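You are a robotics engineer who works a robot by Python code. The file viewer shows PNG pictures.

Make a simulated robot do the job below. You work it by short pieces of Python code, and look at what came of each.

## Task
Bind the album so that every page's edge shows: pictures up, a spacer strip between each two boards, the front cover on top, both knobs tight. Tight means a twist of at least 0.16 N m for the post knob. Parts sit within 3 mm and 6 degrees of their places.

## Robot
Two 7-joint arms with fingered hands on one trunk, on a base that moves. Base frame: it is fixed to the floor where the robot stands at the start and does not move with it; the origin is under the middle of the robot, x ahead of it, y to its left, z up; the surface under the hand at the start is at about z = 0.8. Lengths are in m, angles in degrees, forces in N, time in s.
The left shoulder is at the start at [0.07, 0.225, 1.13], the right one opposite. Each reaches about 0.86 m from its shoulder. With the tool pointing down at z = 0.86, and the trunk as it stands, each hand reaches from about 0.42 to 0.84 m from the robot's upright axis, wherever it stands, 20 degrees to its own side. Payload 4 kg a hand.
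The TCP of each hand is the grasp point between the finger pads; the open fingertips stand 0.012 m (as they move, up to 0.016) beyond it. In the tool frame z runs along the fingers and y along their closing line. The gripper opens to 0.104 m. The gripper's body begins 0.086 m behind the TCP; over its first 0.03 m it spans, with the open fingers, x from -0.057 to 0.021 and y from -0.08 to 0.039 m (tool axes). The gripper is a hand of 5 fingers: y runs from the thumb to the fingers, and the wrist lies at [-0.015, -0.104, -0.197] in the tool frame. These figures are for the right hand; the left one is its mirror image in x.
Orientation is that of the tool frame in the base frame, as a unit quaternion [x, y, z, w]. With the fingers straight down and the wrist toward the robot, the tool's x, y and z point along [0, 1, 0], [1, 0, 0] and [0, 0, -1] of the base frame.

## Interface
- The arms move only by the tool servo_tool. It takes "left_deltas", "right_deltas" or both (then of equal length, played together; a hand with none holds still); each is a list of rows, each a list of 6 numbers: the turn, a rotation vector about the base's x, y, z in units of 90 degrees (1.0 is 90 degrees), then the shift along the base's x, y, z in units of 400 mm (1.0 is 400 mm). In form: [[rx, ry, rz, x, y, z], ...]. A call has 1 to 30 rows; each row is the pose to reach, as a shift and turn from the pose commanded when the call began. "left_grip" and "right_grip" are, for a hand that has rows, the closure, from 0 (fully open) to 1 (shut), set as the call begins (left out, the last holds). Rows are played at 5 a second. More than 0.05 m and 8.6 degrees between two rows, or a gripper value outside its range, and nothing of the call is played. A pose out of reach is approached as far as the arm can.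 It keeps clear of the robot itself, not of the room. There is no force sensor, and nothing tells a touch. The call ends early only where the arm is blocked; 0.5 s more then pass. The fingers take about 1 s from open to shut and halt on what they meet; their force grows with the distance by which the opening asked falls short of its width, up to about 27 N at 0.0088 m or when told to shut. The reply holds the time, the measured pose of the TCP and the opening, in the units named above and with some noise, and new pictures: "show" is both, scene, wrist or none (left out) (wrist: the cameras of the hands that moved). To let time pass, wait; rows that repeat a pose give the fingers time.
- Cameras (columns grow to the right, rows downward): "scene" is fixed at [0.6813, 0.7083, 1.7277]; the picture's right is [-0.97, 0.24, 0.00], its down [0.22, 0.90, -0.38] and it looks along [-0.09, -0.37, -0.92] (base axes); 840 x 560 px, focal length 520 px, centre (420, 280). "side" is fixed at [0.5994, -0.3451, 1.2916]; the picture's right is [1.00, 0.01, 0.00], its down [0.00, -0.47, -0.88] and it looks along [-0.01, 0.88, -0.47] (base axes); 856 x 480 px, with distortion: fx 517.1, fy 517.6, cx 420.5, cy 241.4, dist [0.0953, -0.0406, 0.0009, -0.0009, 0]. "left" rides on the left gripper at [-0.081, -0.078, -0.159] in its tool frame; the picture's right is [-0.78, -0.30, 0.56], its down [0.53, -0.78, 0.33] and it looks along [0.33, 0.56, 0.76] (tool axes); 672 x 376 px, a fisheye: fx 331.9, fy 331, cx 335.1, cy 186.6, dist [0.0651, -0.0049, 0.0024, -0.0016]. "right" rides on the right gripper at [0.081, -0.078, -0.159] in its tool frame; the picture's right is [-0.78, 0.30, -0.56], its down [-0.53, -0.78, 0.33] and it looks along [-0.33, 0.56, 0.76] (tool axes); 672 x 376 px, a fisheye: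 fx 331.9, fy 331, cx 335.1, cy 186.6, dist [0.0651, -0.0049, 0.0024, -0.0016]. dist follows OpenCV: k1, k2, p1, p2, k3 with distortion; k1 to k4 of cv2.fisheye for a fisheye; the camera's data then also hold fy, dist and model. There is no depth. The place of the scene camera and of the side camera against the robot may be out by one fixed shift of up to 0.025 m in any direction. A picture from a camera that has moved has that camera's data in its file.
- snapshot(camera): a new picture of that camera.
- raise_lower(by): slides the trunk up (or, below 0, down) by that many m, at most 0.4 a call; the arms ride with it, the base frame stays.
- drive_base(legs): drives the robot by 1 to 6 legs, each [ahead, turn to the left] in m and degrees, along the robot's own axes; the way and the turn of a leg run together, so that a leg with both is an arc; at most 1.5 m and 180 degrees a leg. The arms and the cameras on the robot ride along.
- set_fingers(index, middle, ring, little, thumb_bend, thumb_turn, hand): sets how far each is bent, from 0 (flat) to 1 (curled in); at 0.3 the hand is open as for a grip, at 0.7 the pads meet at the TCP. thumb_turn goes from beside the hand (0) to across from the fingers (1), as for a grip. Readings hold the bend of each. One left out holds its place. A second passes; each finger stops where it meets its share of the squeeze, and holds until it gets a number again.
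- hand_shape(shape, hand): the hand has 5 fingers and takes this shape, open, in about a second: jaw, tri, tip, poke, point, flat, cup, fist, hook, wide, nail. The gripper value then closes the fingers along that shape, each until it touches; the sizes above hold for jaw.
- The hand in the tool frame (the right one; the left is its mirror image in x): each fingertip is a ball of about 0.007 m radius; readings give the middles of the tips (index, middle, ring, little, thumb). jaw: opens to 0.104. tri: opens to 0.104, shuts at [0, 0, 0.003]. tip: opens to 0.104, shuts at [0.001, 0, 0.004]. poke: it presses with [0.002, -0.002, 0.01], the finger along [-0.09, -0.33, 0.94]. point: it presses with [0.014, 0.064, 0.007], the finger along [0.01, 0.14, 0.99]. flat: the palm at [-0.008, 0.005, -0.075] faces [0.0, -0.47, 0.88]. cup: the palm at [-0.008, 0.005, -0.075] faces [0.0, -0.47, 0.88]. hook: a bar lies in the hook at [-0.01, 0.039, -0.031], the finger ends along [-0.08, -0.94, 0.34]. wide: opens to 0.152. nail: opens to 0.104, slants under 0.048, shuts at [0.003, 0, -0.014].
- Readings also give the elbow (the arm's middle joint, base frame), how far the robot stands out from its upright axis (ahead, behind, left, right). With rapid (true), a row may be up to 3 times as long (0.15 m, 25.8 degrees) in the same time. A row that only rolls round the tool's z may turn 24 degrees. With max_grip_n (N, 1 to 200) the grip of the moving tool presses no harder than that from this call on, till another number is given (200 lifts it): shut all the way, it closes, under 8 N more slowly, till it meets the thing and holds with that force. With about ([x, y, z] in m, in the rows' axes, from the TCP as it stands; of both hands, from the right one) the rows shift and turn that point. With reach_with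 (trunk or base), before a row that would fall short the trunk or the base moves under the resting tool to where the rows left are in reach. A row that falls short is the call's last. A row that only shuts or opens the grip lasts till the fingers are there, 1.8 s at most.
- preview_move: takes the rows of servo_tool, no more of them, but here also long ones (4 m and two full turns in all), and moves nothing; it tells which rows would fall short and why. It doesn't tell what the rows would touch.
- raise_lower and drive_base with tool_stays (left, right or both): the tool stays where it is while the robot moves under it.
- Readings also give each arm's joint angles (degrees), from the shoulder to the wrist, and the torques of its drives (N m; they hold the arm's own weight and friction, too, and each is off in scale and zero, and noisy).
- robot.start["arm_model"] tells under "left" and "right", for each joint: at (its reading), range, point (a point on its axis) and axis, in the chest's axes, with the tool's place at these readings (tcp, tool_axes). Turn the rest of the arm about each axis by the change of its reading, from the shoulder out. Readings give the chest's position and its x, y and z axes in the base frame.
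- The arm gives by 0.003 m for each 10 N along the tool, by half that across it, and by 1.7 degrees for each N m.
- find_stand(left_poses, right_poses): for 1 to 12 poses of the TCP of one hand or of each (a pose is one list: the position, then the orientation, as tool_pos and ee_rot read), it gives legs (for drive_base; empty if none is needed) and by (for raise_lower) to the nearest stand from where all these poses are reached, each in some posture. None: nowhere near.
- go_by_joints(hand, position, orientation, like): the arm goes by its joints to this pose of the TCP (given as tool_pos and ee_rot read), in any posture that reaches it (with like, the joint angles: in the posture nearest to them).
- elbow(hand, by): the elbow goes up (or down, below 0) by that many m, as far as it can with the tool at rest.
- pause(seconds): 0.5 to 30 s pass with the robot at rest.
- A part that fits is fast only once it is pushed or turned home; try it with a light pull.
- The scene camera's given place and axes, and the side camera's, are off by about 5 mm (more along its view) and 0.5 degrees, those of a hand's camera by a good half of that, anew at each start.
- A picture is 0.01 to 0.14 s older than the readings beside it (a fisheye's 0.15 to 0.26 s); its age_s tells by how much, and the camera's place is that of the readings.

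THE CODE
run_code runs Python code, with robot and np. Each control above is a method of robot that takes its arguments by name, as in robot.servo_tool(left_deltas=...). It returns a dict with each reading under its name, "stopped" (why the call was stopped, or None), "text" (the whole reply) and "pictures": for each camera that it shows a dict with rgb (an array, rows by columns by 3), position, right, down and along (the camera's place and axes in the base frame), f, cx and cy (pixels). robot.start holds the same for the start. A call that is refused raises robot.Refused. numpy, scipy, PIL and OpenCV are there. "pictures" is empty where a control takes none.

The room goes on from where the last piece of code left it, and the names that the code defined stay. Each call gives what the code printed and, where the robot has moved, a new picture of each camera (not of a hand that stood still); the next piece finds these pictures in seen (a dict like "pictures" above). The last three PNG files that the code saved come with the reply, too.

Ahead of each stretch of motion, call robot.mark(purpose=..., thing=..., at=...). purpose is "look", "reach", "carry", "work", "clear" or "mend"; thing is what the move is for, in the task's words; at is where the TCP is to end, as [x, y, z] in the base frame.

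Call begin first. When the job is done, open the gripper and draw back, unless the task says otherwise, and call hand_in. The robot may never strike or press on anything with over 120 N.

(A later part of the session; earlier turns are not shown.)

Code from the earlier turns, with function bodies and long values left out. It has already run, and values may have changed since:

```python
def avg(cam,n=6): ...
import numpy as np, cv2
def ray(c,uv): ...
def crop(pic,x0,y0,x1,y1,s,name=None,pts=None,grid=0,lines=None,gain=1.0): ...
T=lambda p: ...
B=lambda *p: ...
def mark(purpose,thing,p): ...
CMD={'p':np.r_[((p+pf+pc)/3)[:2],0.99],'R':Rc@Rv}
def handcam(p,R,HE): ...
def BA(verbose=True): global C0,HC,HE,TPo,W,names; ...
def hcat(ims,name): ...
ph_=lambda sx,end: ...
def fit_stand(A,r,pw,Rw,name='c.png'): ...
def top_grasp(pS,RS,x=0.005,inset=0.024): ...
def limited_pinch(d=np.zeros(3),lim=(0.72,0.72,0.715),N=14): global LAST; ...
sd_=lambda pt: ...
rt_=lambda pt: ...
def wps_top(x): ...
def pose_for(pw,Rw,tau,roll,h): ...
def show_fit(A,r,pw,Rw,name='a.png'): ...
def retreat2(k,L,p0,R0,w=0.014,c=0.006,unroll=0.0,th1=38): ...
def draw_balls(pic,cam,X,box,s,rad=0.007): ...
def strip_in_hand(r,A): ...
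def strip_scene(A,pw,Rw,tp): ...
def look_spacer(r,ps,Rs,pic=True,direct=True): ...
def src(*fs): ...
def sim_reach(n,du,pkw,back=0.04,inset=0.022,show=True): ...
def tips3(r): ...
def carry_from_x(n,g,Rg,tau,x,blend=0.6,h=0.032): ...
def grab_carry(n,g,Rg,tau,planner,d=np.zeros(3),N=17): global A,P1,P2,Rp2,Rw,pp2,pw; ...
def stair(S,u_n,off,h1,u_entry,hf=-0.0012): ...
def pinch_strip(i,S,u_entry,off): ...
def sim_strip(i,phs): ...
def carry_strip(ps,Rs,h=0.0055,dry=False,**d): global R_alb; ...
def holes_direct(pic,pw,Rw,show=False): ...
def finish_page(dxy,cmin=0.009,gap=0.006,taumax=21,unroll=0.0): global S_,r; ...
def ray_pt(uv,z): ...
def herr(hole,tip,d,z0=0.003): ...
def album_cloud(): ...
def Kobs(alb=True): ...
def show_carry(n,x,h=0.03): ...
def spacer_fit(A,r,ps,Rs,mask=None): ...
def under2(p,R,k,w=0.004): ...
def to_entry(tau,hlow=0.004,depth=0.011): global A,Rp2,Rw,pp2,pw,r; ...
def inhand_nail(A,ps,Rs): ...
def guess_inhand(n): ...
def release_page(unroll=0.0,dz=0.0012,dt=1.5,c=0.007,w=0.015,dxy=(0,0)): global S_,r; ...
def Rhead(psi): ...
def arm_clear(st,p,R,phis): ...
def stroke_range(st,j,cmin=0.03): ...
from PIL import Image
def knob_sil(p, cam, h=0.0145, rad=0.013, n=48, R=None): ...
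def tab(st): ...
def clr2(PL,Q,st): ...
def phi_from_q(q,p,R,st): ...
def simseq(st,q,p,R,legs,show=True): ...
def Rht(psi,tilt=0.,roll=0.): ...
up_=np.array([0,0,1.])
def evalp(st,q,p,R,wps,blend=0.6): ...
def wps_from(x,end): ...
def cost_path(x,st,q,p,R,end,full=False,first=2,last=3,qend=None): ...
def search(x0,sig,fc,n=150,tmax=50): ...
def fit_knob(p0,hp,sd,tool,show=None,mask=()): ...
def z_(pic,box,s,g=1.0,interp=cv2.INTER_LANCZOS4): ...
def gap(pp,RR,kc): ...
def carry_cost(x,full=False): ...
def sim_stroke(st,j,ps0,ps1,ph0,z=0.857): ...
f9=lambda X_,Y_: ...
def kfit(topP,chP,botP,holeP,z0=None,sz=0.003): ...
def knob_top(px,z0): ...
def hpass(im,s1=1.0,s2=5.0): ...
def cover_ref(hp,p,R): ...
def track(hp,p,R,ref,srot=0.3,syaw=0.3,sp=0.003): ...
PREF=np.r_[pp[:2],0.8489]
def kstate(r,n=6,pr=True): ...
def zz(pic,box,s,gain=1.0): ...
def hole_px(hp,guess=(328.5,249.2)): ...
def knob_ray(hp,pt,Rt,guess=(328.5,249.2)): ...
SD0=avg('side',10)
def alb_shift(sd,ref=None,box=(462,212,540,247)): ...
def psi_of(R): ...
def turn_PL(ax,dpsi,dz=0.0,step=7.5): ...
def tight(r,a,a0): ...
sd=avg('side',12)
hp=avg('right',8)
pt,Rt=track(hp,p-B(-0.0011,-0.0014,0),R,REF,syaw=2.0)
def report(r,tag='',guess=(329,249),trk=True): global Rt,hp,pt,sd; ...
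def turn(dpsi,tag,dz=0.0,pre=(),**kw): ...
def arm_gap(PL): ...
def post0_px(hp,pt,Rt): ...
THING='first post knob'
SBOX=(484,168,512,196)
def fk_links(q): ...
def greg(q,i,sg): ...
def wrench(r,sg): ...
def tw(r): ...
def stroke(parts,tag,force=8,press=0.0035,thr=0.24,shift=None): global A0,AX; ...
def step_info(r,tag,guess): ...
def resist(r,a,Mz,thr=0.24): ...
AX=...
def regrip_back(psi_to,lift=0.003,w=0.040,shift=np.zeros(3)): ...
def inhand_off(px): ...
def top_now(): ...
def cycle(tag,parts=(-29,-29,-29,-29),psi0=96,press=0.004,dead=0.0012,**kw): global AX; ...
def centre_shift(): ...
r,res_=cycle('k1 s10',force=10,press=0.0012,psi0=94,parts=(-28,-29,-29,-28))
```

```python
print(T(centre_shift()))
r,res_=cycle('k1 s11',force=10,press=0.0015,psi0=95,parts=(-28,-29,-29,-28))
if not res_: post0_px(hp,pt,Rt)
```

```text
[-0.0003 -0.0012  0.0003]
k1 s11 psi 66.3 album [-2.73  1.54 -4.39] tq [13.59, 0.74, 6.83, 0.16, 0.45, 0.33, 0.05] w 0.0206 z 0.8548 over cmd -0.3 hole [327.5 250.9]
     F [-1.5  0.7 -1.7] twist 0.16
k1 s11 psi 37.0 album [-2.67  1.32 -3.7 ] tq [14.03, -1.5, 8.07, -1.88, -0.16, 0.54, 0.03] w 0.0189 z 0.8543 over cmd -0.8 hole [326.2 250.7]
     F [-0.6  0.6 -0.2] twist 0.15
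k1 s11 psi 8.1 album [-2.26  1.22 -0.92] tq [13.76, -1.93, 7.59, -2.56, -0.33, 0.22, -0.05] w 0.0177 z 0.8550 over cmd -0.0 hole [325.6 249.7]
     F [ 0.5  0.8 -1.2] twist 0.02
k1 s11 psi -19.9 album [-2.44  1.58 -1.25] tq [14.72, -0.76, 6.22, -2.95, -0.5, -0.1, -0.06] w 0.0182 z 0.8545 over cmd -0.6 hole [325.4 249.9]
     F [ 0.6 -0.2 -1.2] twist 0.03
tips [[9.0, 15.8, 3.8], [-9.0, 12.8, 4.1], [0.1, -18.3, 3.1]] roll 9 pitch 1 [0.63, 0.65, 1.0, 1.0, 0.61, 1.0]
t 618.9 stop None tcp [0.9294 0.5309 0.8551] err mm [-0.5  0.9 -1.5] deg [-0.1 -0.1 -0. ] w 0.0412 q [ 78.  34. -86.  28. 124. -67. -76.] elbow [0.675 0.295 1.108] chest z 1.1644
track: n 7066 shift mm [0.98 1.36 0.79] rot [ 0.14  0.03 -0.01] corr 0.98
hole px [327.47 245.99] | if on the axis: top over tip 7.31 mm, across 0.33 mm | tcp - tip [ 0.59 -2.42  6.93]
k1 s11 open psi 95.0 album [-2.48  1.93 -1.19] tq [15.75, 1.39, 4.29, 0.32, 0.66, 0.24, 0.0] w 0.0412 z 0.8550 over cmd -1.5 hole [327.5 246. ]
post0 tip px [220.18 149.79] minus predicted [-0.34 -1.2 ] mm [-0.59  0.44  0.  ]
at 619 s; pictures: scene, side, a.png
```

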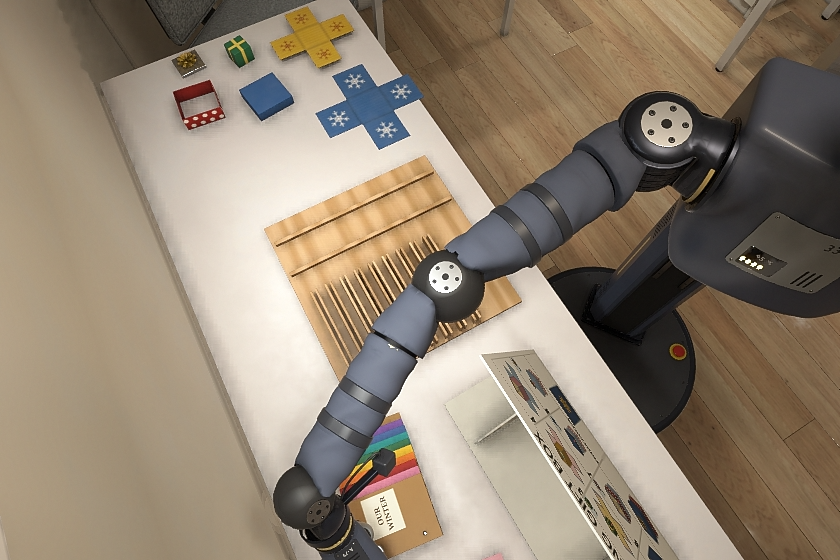

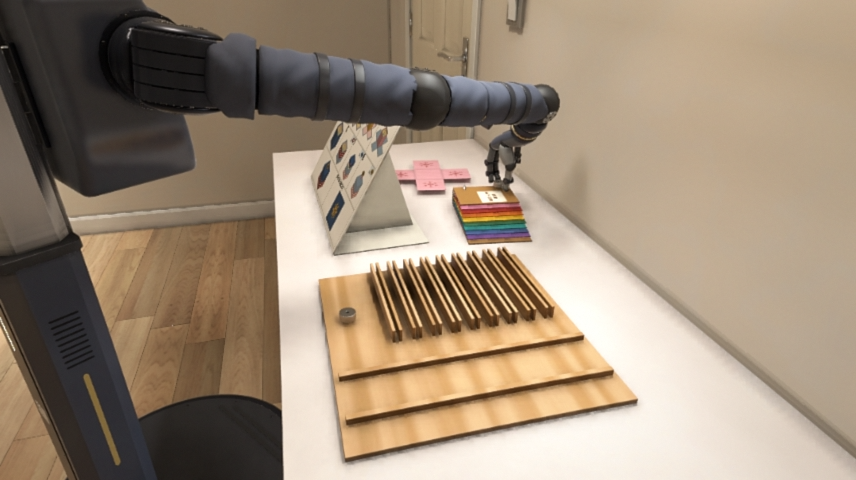

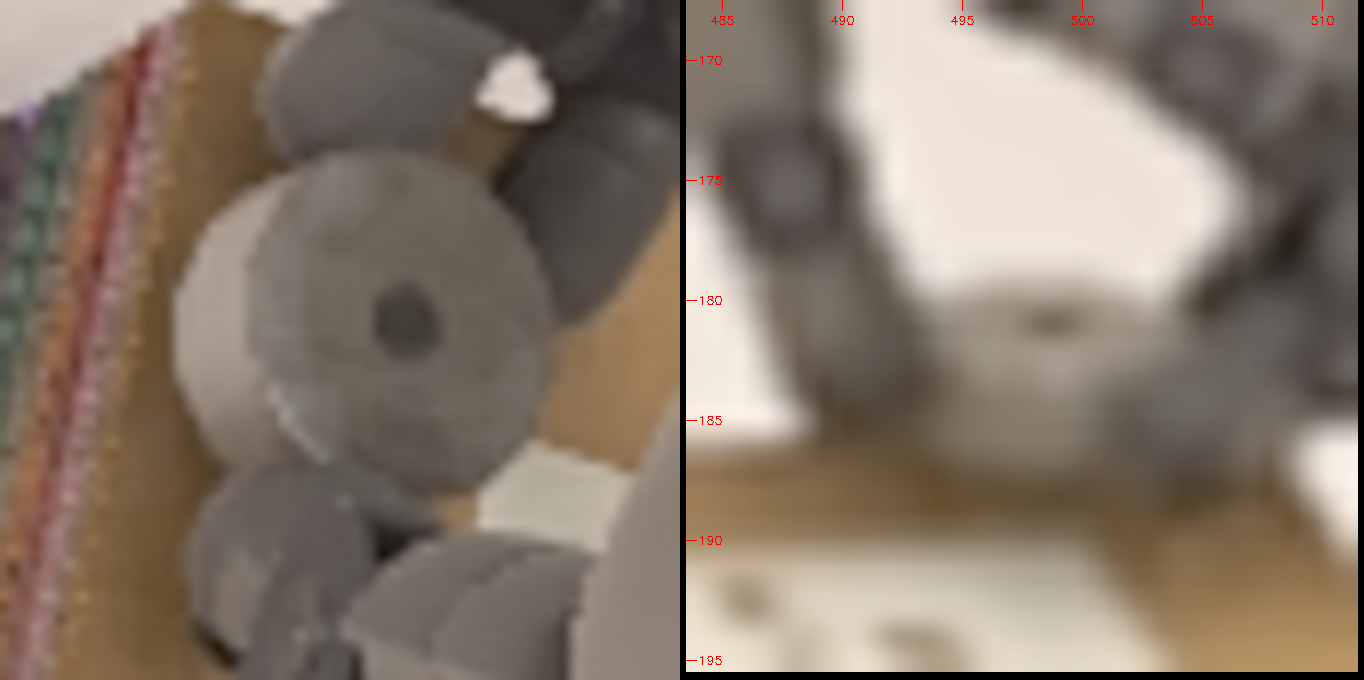

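```python
for n_ in (12,13):
    r,res_=cycle('k1 s%d'%n_,force=10,press=0.0015,psi0=95,parts=(-29,-29,-29,-28))
    if res_: break
    post0_px(hp,pt,Rt)
```

```text
k1 s12 psi 65.8 album [-2.64  1.93 -1.72] tq [13.15, 1.37, 6.13, -0.57, 0.13, 0.44, -0.05] w 0.0193 z 0.8555 over cmd 0.1 hole [327.9 250.3]
     F [ 0.2  0.2 -3.4] twist 0.13
k1 s12 psi 37.0 album [-2.75  2.11 -1.85] tq [12.98, -1.56, 6.84, -2.16, 0.1, 0.16, -0.1] w 0.0194 z 0.8553 over cmd -0.0 hole [327.6 250.4]
     F [-0.6 -0.9 -1.8] twist -0.11
k1 s12 psi 8.2 album [-2.74  1.99 -1.86] tq [13.34, -1.7, 6.3, -2.38, -0.15, 0.1, -0.09] w 0.0199 z 0.8549 over cmd -0.4 hole [328.1 250.6]
     F [ 0.1 -0.3 -2.8] twist -0.06
k1 s12 psi -20.2 album [-2.87  1.92 -2.39] tq [13.7, -1.19, 5.28, -2.47, -0.28, -0.12, -0.11] w 0.0202 z 0.8546 over cmd -0.7 hole [328.7 251.1]
     F [ 0.  -0.3 -3.3] twist 0.00
tips [[8.3, 14.5, 4.1], [-7.6, 17.0, 3.0], [-0.2, -17.4, 2.4]] roll -9 pitch 2 [0.65, 0.63, 1.0, 1.0, 0.62, 1.0]
t 630.3 stop None tcp [0.9273 0.5337 0.8546] err mm [-2.2  2.1 -2.3] deg [ 0.1 -0.  -0.1] w 0.0407 q [ 78.  33. -86.  28. 124. -67. -76.] elbow [0.675 0.297 1.107] chest z 1.1656
track: n 7098 shift mm [1.22 1.75 0.48] rot [0.14 0.07 0.02] corr 0.98
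hole px [326.16 252.19] | if on the axis: top over tip 7.05 mm, across 0.22 mm | tcp - tip [-0.14  1.43  6.21]
k1 s12 open psi 94.8 album [-2.76  1.83 -2.08] tq [15.56, 1.86, 4.27, 0.28, 0.64, 0.24, 0.01] w 0.0407 z 0.8546 over cmd -2.2 hole [326.2 252.2]
post0 tip px [217.48 155.  ] minus predicted [-0.41 -0.97] mm [-0.52  0.3   0.  ]
k1 s13 psi 66.2 album [-2.7   1.34 -2.19] tq [14.02, 1.0, 7.84, -1.09, 0.39, 0.43, -0.06] w 0.0205 z 0.8548 over cmd -1.6 hole [325.2 246.4]
     F [-0.2 -0.6  0.3] twist -0.05
k1 s13 psi 36.9 album [-2.82  2.   -1.46] tq [14.38, -2.03, 8.01, -2.26, -0.14, 0.55, 0.01] w 0.0201 z 0.8549 over cmd -1.4 hole [325.2 247.5]
     F [-0.   0.6 -0. ] twist 0.10
k1 s13 psi 8.1 album [-2.99  3.03 -0.42] tq [15.26, -1.3, 8.11, -2.76, -0.63, 0.18, 0.0] w 0.0201 z 0.8554 over cmd -0.9 hole [324.5 247. ]
     F [0.7 0.3 1.1] twist 0.08
k1 s13 psi -20.0 album [-3.36  3.78 -1.45] tq [14.45, -0.85, 5.61, -2.74, -0.46, -0.24, -0.12] w 0.0192 z 0.8551 over cmd -1.3 hole [324.4 246.7]
     F [ 0.3 -0.9 -1.9] twist -0.00
tips [[8.7, 18.1, 2.9], [-8.9, 14.4, 3.8], [0.1, -17.0, 3.0]] roll 12 pitch 1 [0.62, 0.64, 1.0, 1.0, 0.63, 1.0]
t 641.1 stop None tcp [0.9278 0.5324 0.8566] err mm [-1.8  2.4 -1.2] deg [ 0.1 -0.   0.2] w 0.0399 q [ 78.  34. -85.  28. 123. -67. -76.] elbow [0.68  0.295 1.109] chest z 1.1657
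track: n 6955 shift mm [2.4  0.17 0.25] rot [ 0.08  0.04 -0.43] corr 0.99
hole px [329.48 249.5 ] | if on the axis: top over tip 6.96 mm, across 0.28 mm | tcp - tip [-2.02 -2.2   7.89]
k1 s13 open psi 95.2 album [-3.59  4.55 -1.65] tq [15.62, 1.58, 4.26, 0.43, 0.67, 0.25, -0.01] w 0.0399 z 0.8565 over cmd -1.3 hole [329.5 249.5]
post0 tip px [224.63 153.21] minus predicted [-0.06 -0.89] mm [-0.36  0.41  0.  ]
at 641 s; pictures: scene, side, a.png
```

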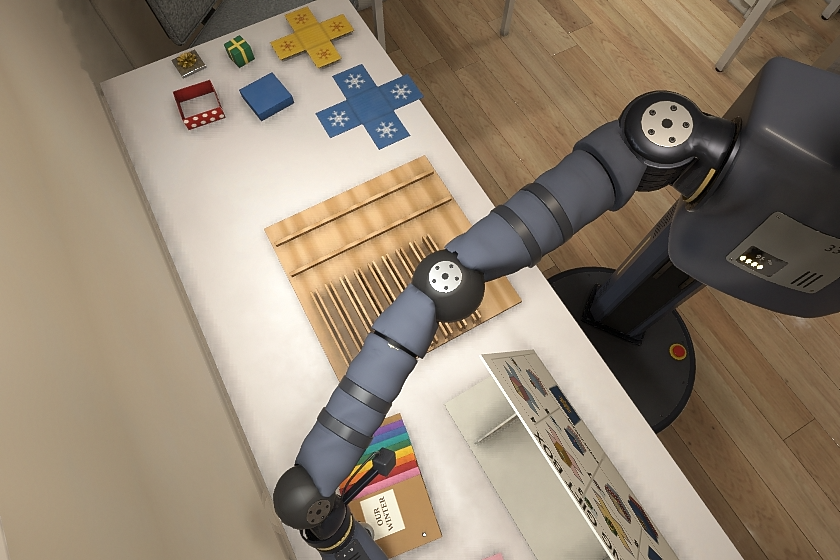

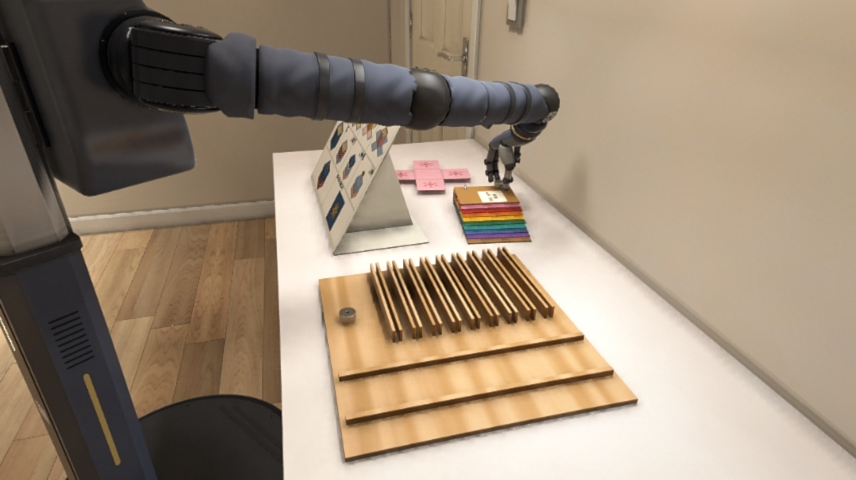

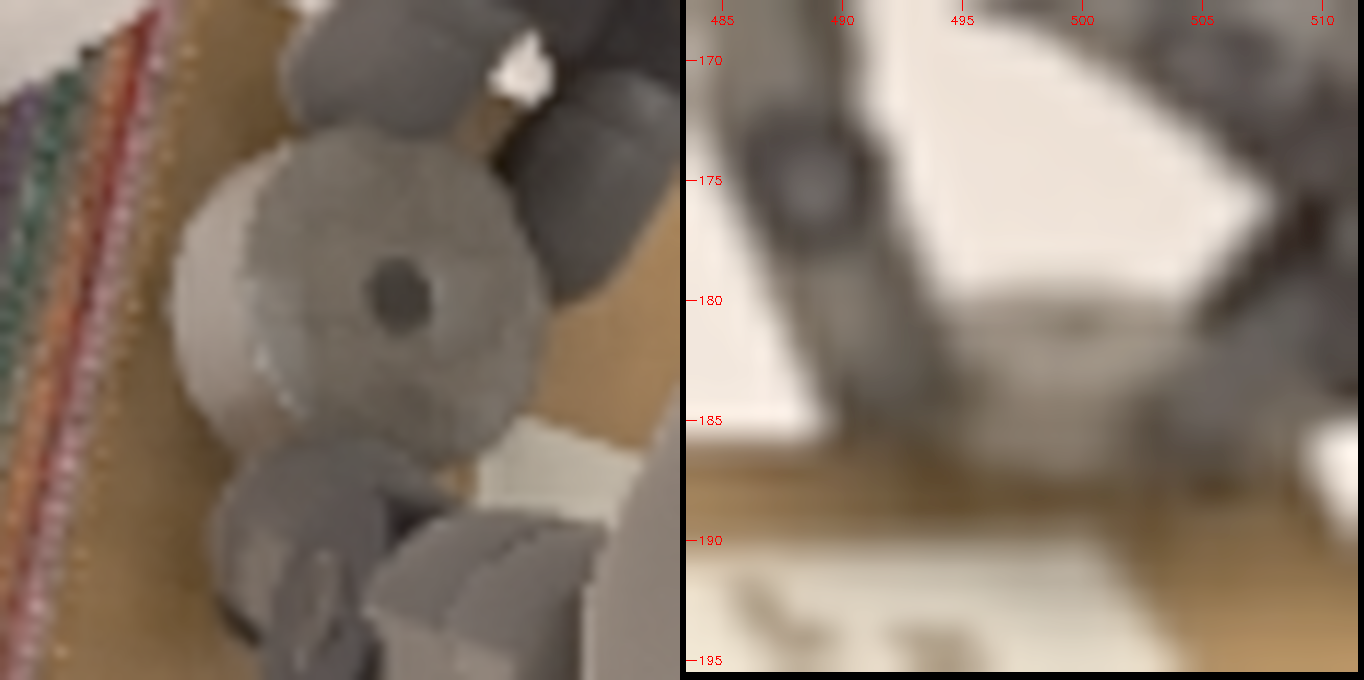

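```python
def centre_shift():
    dz=0.0066-(pt-PREF)[2]; return 0.8*(B(0.0,-0.0005,0)-np.r_[(pt-PREF)[:2],0])+np.clip(dz,-0.002,0.002)*up_
r,res_=cycle('k1 s14',force=10,press=0.0018,psi0=95,parts=(-29,-29,-29,-28))
if not res_: post0_px(hp,pt,Rt)
```

```text
k1 s14 psi 66.1 album [-3.71  4.79 -2.03] tq [13.28, 1.39, 6.73, -0.91, 0.26, 0.37, -0.09] w 0.0202 z 0.8536 over cmd -1.1 hole [329.3 249.9]
     F [ 0.2 -0.4 -2. ] twist -0.03
k1 s14 psi 37.1 album [-3.67  4.58 -2.18] tq [13.88, -1.14, 6.8, -2.16, -0.2, 0.25, -0.03] w 0.0184 z 0.8540 over cmd -0.8 hole [328.7 249.6]
     F [ 0.1 -0.6 -1.6] twist 0.10
k1 s14 psi 8.0 album [-3.74  4.67 -2.32] tq [13.73, -1.46, 7.22, -2.71, -0.46, 0.09, 0.0] w 0.0184 z 0.8540 over cmd -0.7 hole [328.6 249.6]
     F [ 1.   0.5 -1.7] twist 0.11
k1 s14 psi -20.2 album [-3.66  4.19 -1.97] tq [14.42, -1.62, 6.37, -2.26, -0.32, -0.01, -0.08] w 0.0182 z 0.8545 over cmd -0.3 hole [328.3 248.8]
     F [-0.4  0.6 -1.5] twist 0.04
tips [[9.0, 15.8, 3.5], [-8.9, 15.9, 3.8], [-0.4, -16.3, 3.0]] roll -0 pitch 1 [0.63, 0.63, 1.0, 1.0, 0.63, 1.0]
t 652.2 stop None tcp [0.9289 0.5329 0.8556] err mm [-2.3  1.6 -1. ] deg [-0.1  0.2 -0. ] w 0.0407 q [ 78.  32. -85.  25. 124. -68. -77.] elbow [0.679 0.302 1.107] chest z 1.1654
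track: n 7057 shift mm [1.98 0.39 0.22] rot [ 0.25 -0.03 -0.42] corr 0.98
hole px [327.44 250.8 ] | if on the axis: top over tip 6.57 mm, across 0.13 mm | tcp - tip [-0.71 -0.23  6.47]
k1 s14 open psi 95.0 album [-3.72  4.63 -1.83] tq [15.7, 1.59, 3.91, 0.31, 0.66, 0.22, -0.01] w 0.0407 z 0.8551 over cmd -1.4 hole [327.4 250.8]
post0 tip px [221.24 152.92] minus predicted [-0.24 -1.03] mm [-0.49  0.39  0.  ]
at 652 s; pictures: scene, side, a.png
```

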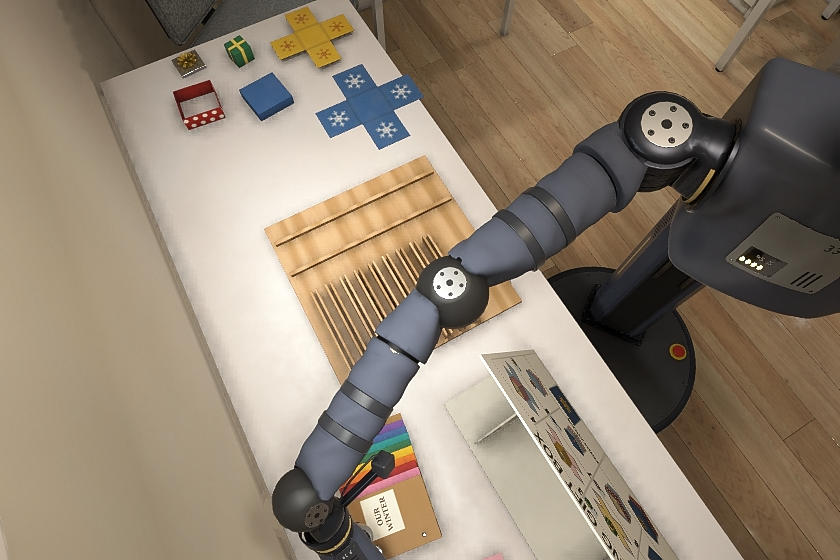

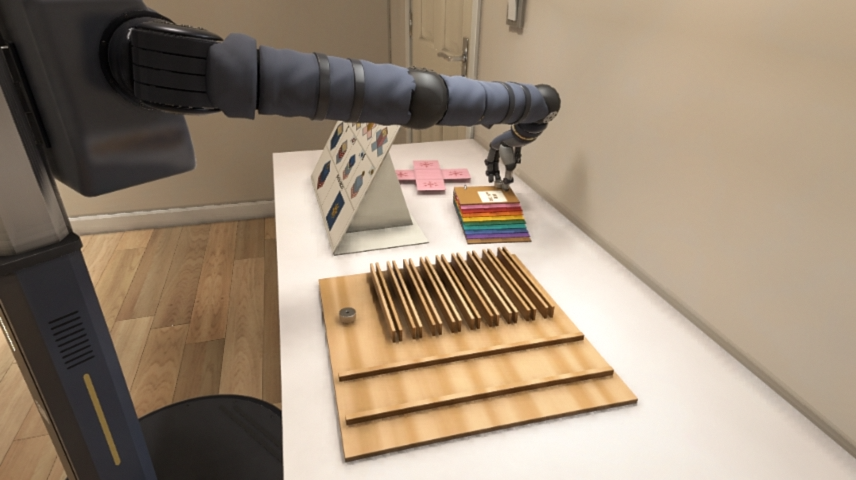

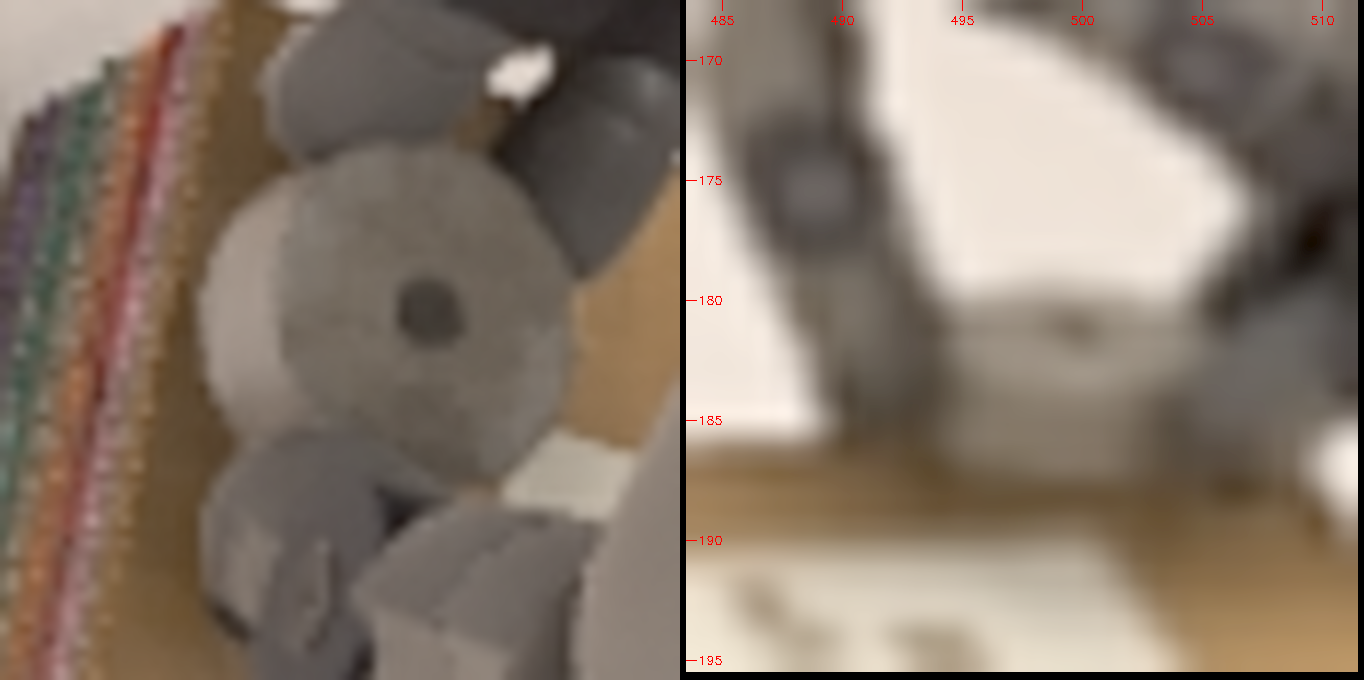

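```python
for n_ in (15,16):
    ps=psi_of(CMD['R']); tot=-20-ps
    r,res_=cycle('k1 s%d'%n_,force=10,press=0.0018,psi0=94,parts=(tot/4,)*4)
    if res_: break
    post0_px(hp,pt,Rt)
```

```text
k1 s15 psi 66.2 album [-3.63  4.19 -1.95] tq [12.98, 0.8, 6.26, -0.68, 0.33, 0.19, -0.02] w 0.0199 z 0.8544 over cmd -0.3 hole [327.1 250.4]
     F [-0.6 -0.3 -2.7] twist 0.05
k1 s15 psi 37.4 album [-3.57  3.8  -2.02] tq [12.4, -0.98, 6.12, -1.18, 0.18, 0.13, -0.08] w 0.0183 z 0.8543 over cmd -0.5 hole [326.1 249.8]
     F [-1.8 -1.1 -3.1] twist -0.10
k1 s15 psi 9.0 album [-3.41  3.06 -1.49] tq [13.94, -2.41, 7.39, -1.52, -0.2, 0.23, -0.04] w 0.0182 z 0.8544 over cmd -0.3 hole [325.6 249.6]
     F [-1.7  0.7 -0.9] twist 0.04
k1 s15 psi -19.9 album [-3.35  3.22 -0.61] tq [14.53, -1.68, 6.75, -2.72, -0.43, 0.18, 0.04] w 0.0182 z 0.8536 over cmd -1.1 hole [325.5 249.7]
     F [ 0.7  1.5 -1.6] twist 0.13
tips [[9.0, 16.2, 4.1], [-7.8, 13.9, 3.8], [-0.3, -17.4, 3.6]] roll 8 pitch 1 [0.63, 0.65, 1.0, 1.0, 0.62, 1.0]
t 662.9 stop None tcp [0.9294 0.5343 0.8552] err mm [-1.8  3.  -1.4] deg [-0.1  0.   0.2] w 0.0401 q [ 78.  33. -85.  28. 123. -67. -75.] elbow [0.676 0.297 1.106] chest z 1.1641
track: n 7073 shift mm [1.55 0.58 0.65] rot [ 0.17  0.1  -0.25] corr 0.98
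hole px [326.33 250.2 ] | if on the axis: top over tip 6.43 mm, across 0.15 mm | tcp - tip [-0.31 -0.54  7.16]
k1 s15 open psi 94.2 album [-3.53  3.88 -0.76] tq [15.64, 1.93, 4.09, 0.42, 0.66, 0.24, 0.0] w 0.0401 z 0.8554 over cmd -1.1 hole [326.3 250.2]
post0 tip px [219.21 153.92] minus predicted [-0.28 -0.87] mm [-0.44  0.31  0.  ]
k1 s16 psi 65.6 album [-3.96  4.22 -2.23] tq [12.68, -0.1, 7.02, -0.72, 0.36, 0.4, -0.06] w 0.0188 z 0.8550 over cmd 0.2 hole [326.9 250.2]
     F [ 0.2  1.  -2.8] twist -0.03
k1 s16 psi 37.0 album [-3.98  4.26 -2.13] tq [13.52, -2.36, 7.41, -1.99, -0.03, 0.53, 0.01] w 0.0184 z 0.8544 over cmd -0.3 hole [326.4 250.5]
     F [ 0.6  1.3 -2.2] twist 0.06
k1 s16 psi 8.6 album [-4.01  4.36 -2.01] tq [13.16, -1.73, 6.61, -2.37, -0.19, 0.23, 0.02] w 0.0184 z 0.8549 over cmd 0.2 hole [326.6 250. ]
     F [ 0.5  0.7 -3.2] twist 0.04
k1 s16 psi -20.2 album [-4.08  4.52 -1.82] tq [14.19, -1.27, 5.34, -2.96, -0.25, -0.18, -0.1] w 0.0184 z 0.8549 over cmd 0.2 hole [326.7 249.4]
     F [ 0.  -0.6 -2.4] twist 0.03
tips [[8.5, 15.6, 4.4], [-8.8, 14.4, 3.1], [0.2, -17.3, 3.1]] roll 4 pitch 1 [0.64, 0.64, 1.0, 1.0, 0.63, 1.0]
t 674.5 stop None tcp [0.9279 0.5336 0.8563] err mm [-3.3  2.3 -0.3] deg [0.1 0.2 0. ] w 0.0399 q [ 79.  34. -88.  28. 126. -66. -75.] elbow [0.678 0.295 1.109] chest z 1.1641
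track: n 7068 shift mm [ 3.23 -0.37  1.09] rot [ 0.39  0.03 -0.46] corr 0.98
hole px [326.05 249.99] | if on the axis: top over tip 5.94 mm, across 0.01 mm | tcp - tip [-0.52 -1.31  7.94]
k1 s16 open psi 93.9 album [-4.33  5.58 -1.32] tq [15.57, 2.12, 4.21, -0.04, 0.65, 0.25, 0.01] w 0.0399 z 0.8558 over cmd -0.8 hole [326. 250.]
post0 tip px [220.39 153.83] minus predicted [-0.28 -0.59] mm [-0.34  0.17  0.  ]
at 674 s; pictures: scene, side, a.png
```

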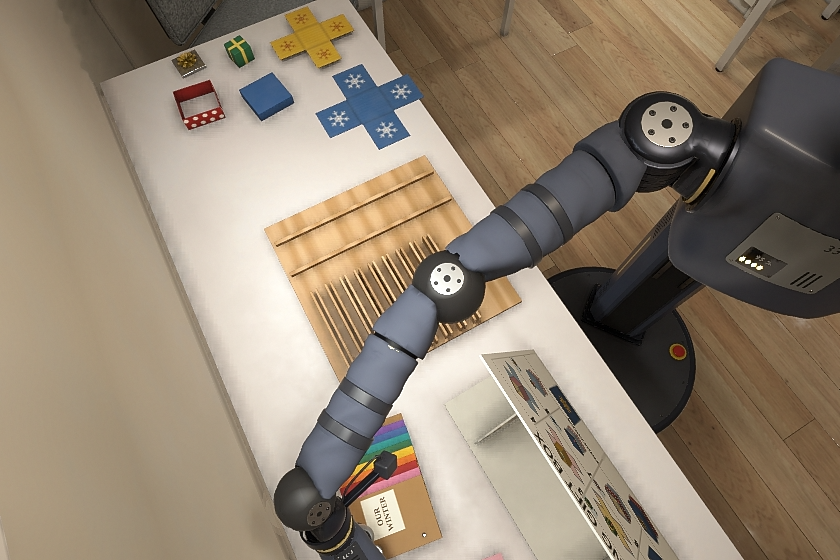

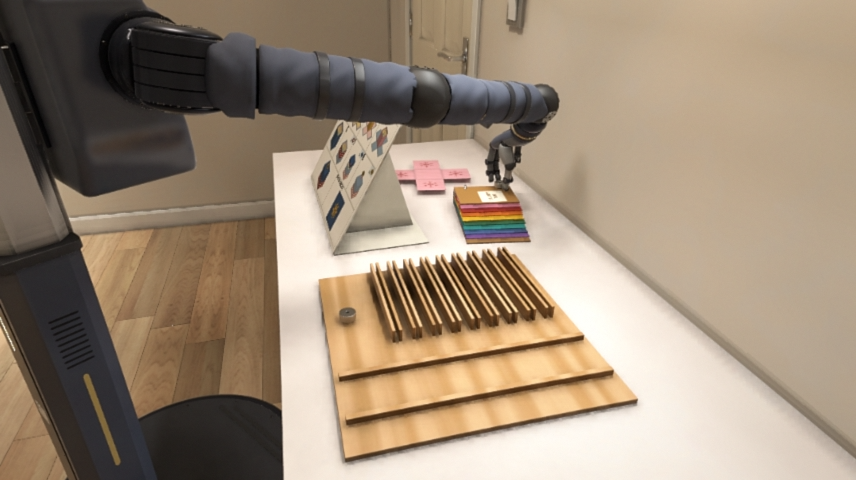

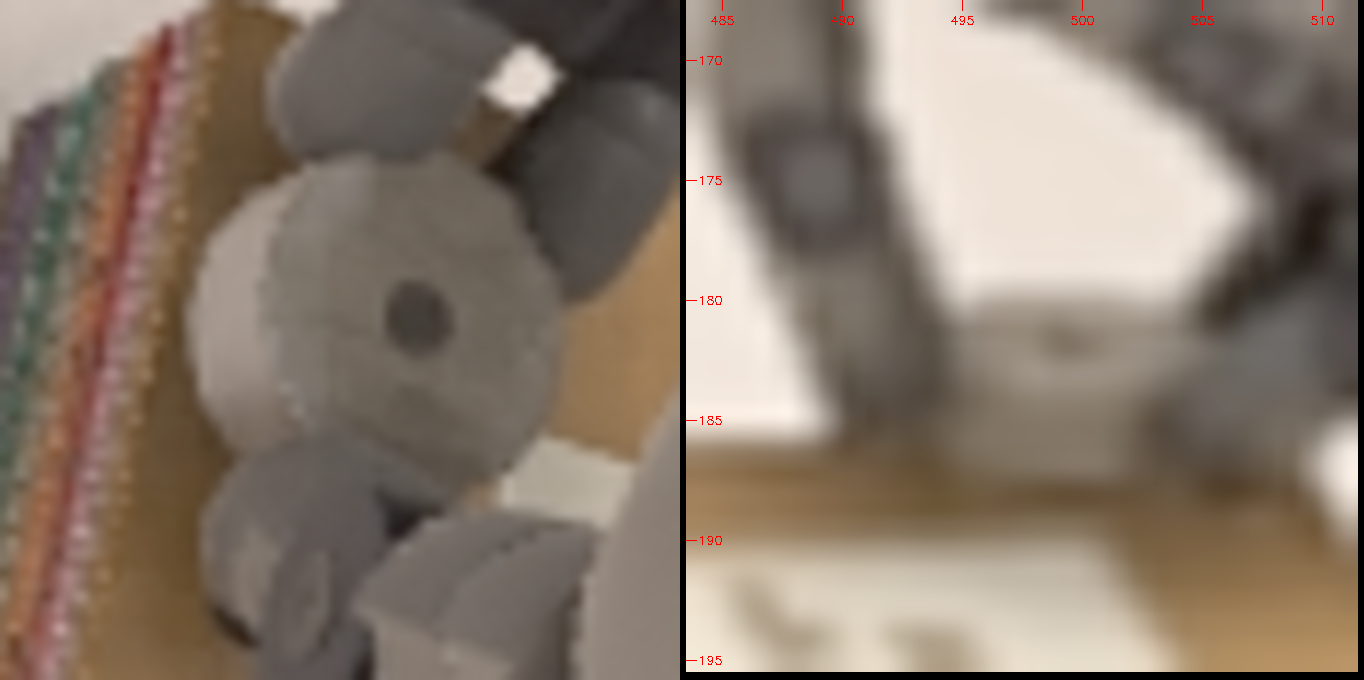

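```python
def centre_shift():
    dz=0.0063-(pt-PREF)[2]; return 0.8*(B(0.0,-0.0005,0)-np.r_[(pt-PREF)[:2],0])+0.7*np.clip(dz,-0.002,0.002)*up_
for n_ in (17,18):
    ps=psi_of(CMD['R']); tot=-20-ps
    r,res_=cycle('k1 s%d'%n_,force=10,press=0.0015,psi0=94,parts=(tot/4,)*4)
    if res_: break
    post0_px(hp,pt,Rt)
```

```text
k1 s17 psi 65.6 album [-4.24  5.39 -1.18] tq [13.14, 0.85, 7.06, -1.55, 0.25, 0.45, -0.11] w 0.0175 z 0.8538 over cmd -0.1 hole [327.5 250.9]
     F [ 1.2 -0.3 -2. ] twist -0.10
k1 s17 psi 37.1 album [-4.58  6.34 -1.94] tq [12.93, -0.21, 6.26, -3.06, -0.21, 0.16, -0.09] w 0.0161 z 0.8540 over cmd 0.1 hole [328.7 251.9]
     F [ 1.8 -1.3 -3.1] twist -0.03
k1 s17 psi 8.5 album [-4.79  6.22 -2.78] tq [13.24, -1.71, 6.41, -2.06, -0.08, 0.07, -0.1] w 0.0155 z 0.8543 over cmd 0.4 hole [329.5 252.1]
     F [-0.7 -0.4 -2.5] twist -0.06
k1 s17 psi -20.1 album [-4.8   5.26 -2.36] tq [13.62, -1.66, 5.93, -2.31, -0.11, -0.04, -0.08] w 0.0162 z 0.8537 over cmd -0.2 hole [331.  252.1]
     F [-0.7  0.4 -2.7] twist 0.06
tips [[9.4, 13.3, 3.4], [-9.0, 15.8, 3.2], [-0.3, -16.8, 2.9]] roll -8 pitch 1 [0.65, 0.63, 1.0, 1.0, 0.63, 1.0]
t 685.5 stop None tcp [0.9299 0.534  0.8541] err mm [-1.7  2.  -1.3] deg [ 0.1 -0.  -0.1] w 0.0403 q [ 78.  33. -85.  28. 123. -67. -75.] elbow [0.675 0.296 1.108] chest z 1.1666
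track: n 7119 shift mm [3.09 1.83 0.9 ] rot [ 0.58  0.   -0.46] corr 0.98
hole px [324.66 254.97] | if on the axis: top over tip 5.74 mm, across -0.38 mm | tcp - tip [-0.32  2.24  6.44]
k1 s17 open psi 93.9 album [-4.73  5.34 -2.17] tq [15.74, 1.96, 4.27, 0.49, 0.65, 0.24, 0.0] w 0.0403 z 0.8544 over cmd -1.0 hole [324.7 255. ]
post0 tip px [217.81 156.53] minus predicted [-0.08 -0.1 ] mm [-0.07  0.01  0.  ]
k1 s18 psi 65.5 album [-4.75  5.7  -1.73] tq [13.09, 0.43, 6.26, -0.18, 0.33, 0.34, 0.0] w 0.0175 z 0.8533 over cmd -0.5 hole [326.1 249.2]
     F [-0.7  0.9 -3.2] twist 0.12
k1 s18 psi 37.1 album [-4.59  5.18 -1.18] tq [12.72, -2.75, 7.66, -2.03, 0.16, 0.46, -0.04] w 0.0175 z 0.8536 over cmd -0.2 hole [325.6 249.1]
     F [-0.2  1.2 -2. ] twist -0.06
k1 s18 psi 8.5 album [-4.85  5.52  1.38] tq [12.92, -1.41, 6.39, -2.36, -0.17, 0.02, -0.08] w 0.0161 z 0.8532 over cmd -0.6 hole [325.  248.4]
     F [ 0.3 -0.2 -3. ] twist -0.01
k1 s18 psi -19.9 album [-5.17  6.44  1.45] tq [13.45, -0.55, 5.44, -3.09, -0.35, -0.12, -0.08] w 0.0158 z 0.8537 over cmd -0.1 hole [324.7 248.7]
     F [ 1.4 -0.5 -3.6] twist 0.03
tips [[8.6, 16.2, 5.0], [-9.6, 14.0, 3.0], [0.3, -16.8, 3.6]] roll 7 pitch 1 [0.62, 0.65, 1.0, 1.0, 0.63, 1.0]
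t 696.5 stop None tcp [0.9305 0.5324 0.8531] err mm [-1.4  2.7 -2.2] deg [ 0.2  0.1 -0.1] w 0.0391 q [ 79.  34. -88.  28. 126. -66. -75.] elbow [0.677 0.294 1.104] chest z 1.161
track: n 7010 shift mm [3.72 1.39 0.59] rot [ 0.86  0.02 -0.61] corr 0.98
hole px [329.18 248.41] | if on the axis: top over tip 6.29 mm, across -1.13 mm | tcp - tip [ 0.41 -2.43  5.31]
k1 s18 open psi 93.9 album [-5.39  6.93 -0.04] tq [15.57, 1.68, 4.36, 0.1, 0.66, 0.25, -0.01] w 0.0391 z 0.8536 over cmd -1.7 hole [329.2 248.4]
post0 tip px [224.11 149.66] minus predicted [0.76 0.8 ] mm [ 0.61 -0.07  0.  ]
at 696 s; pictures: scene, side, a.png
```

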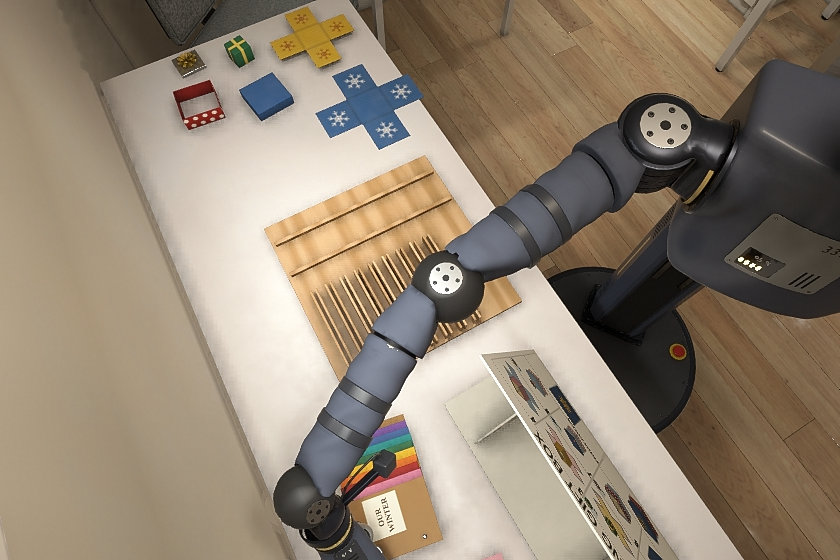

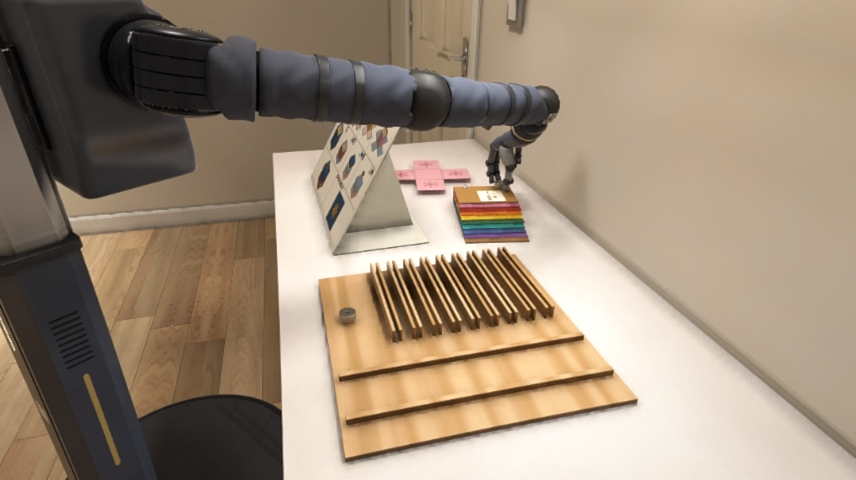

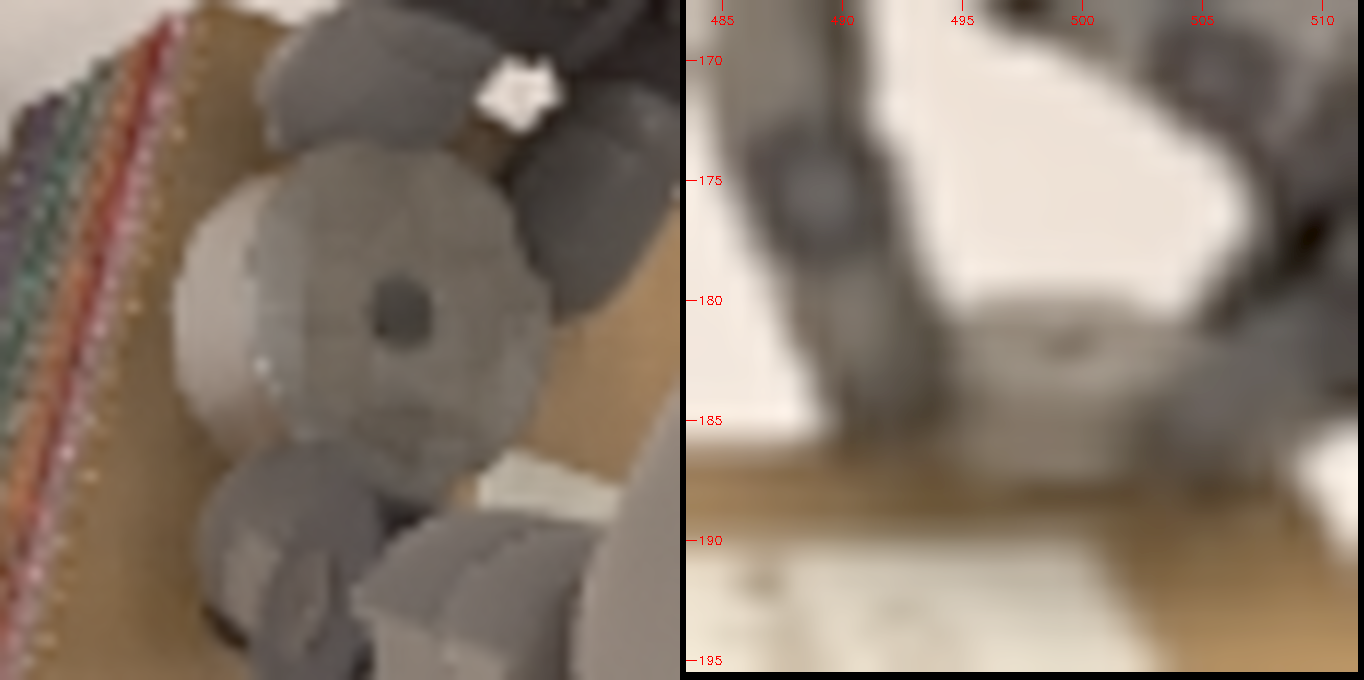

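```python
sd=avg('side',12); box=(448,172,542,250)
a=np.concatenate([crop(SD0,*box,9,grid=10),crop(sd,*box,9,grid=10)],1); Image.fromarray(a).save('a.png')
hp=avg('right',8); Image.fromarray(crop(hp,0,90,400,376,4,gain=1.2)).save('b.png')
```

```text
at 696 s; pictures: a.png, b.png
```

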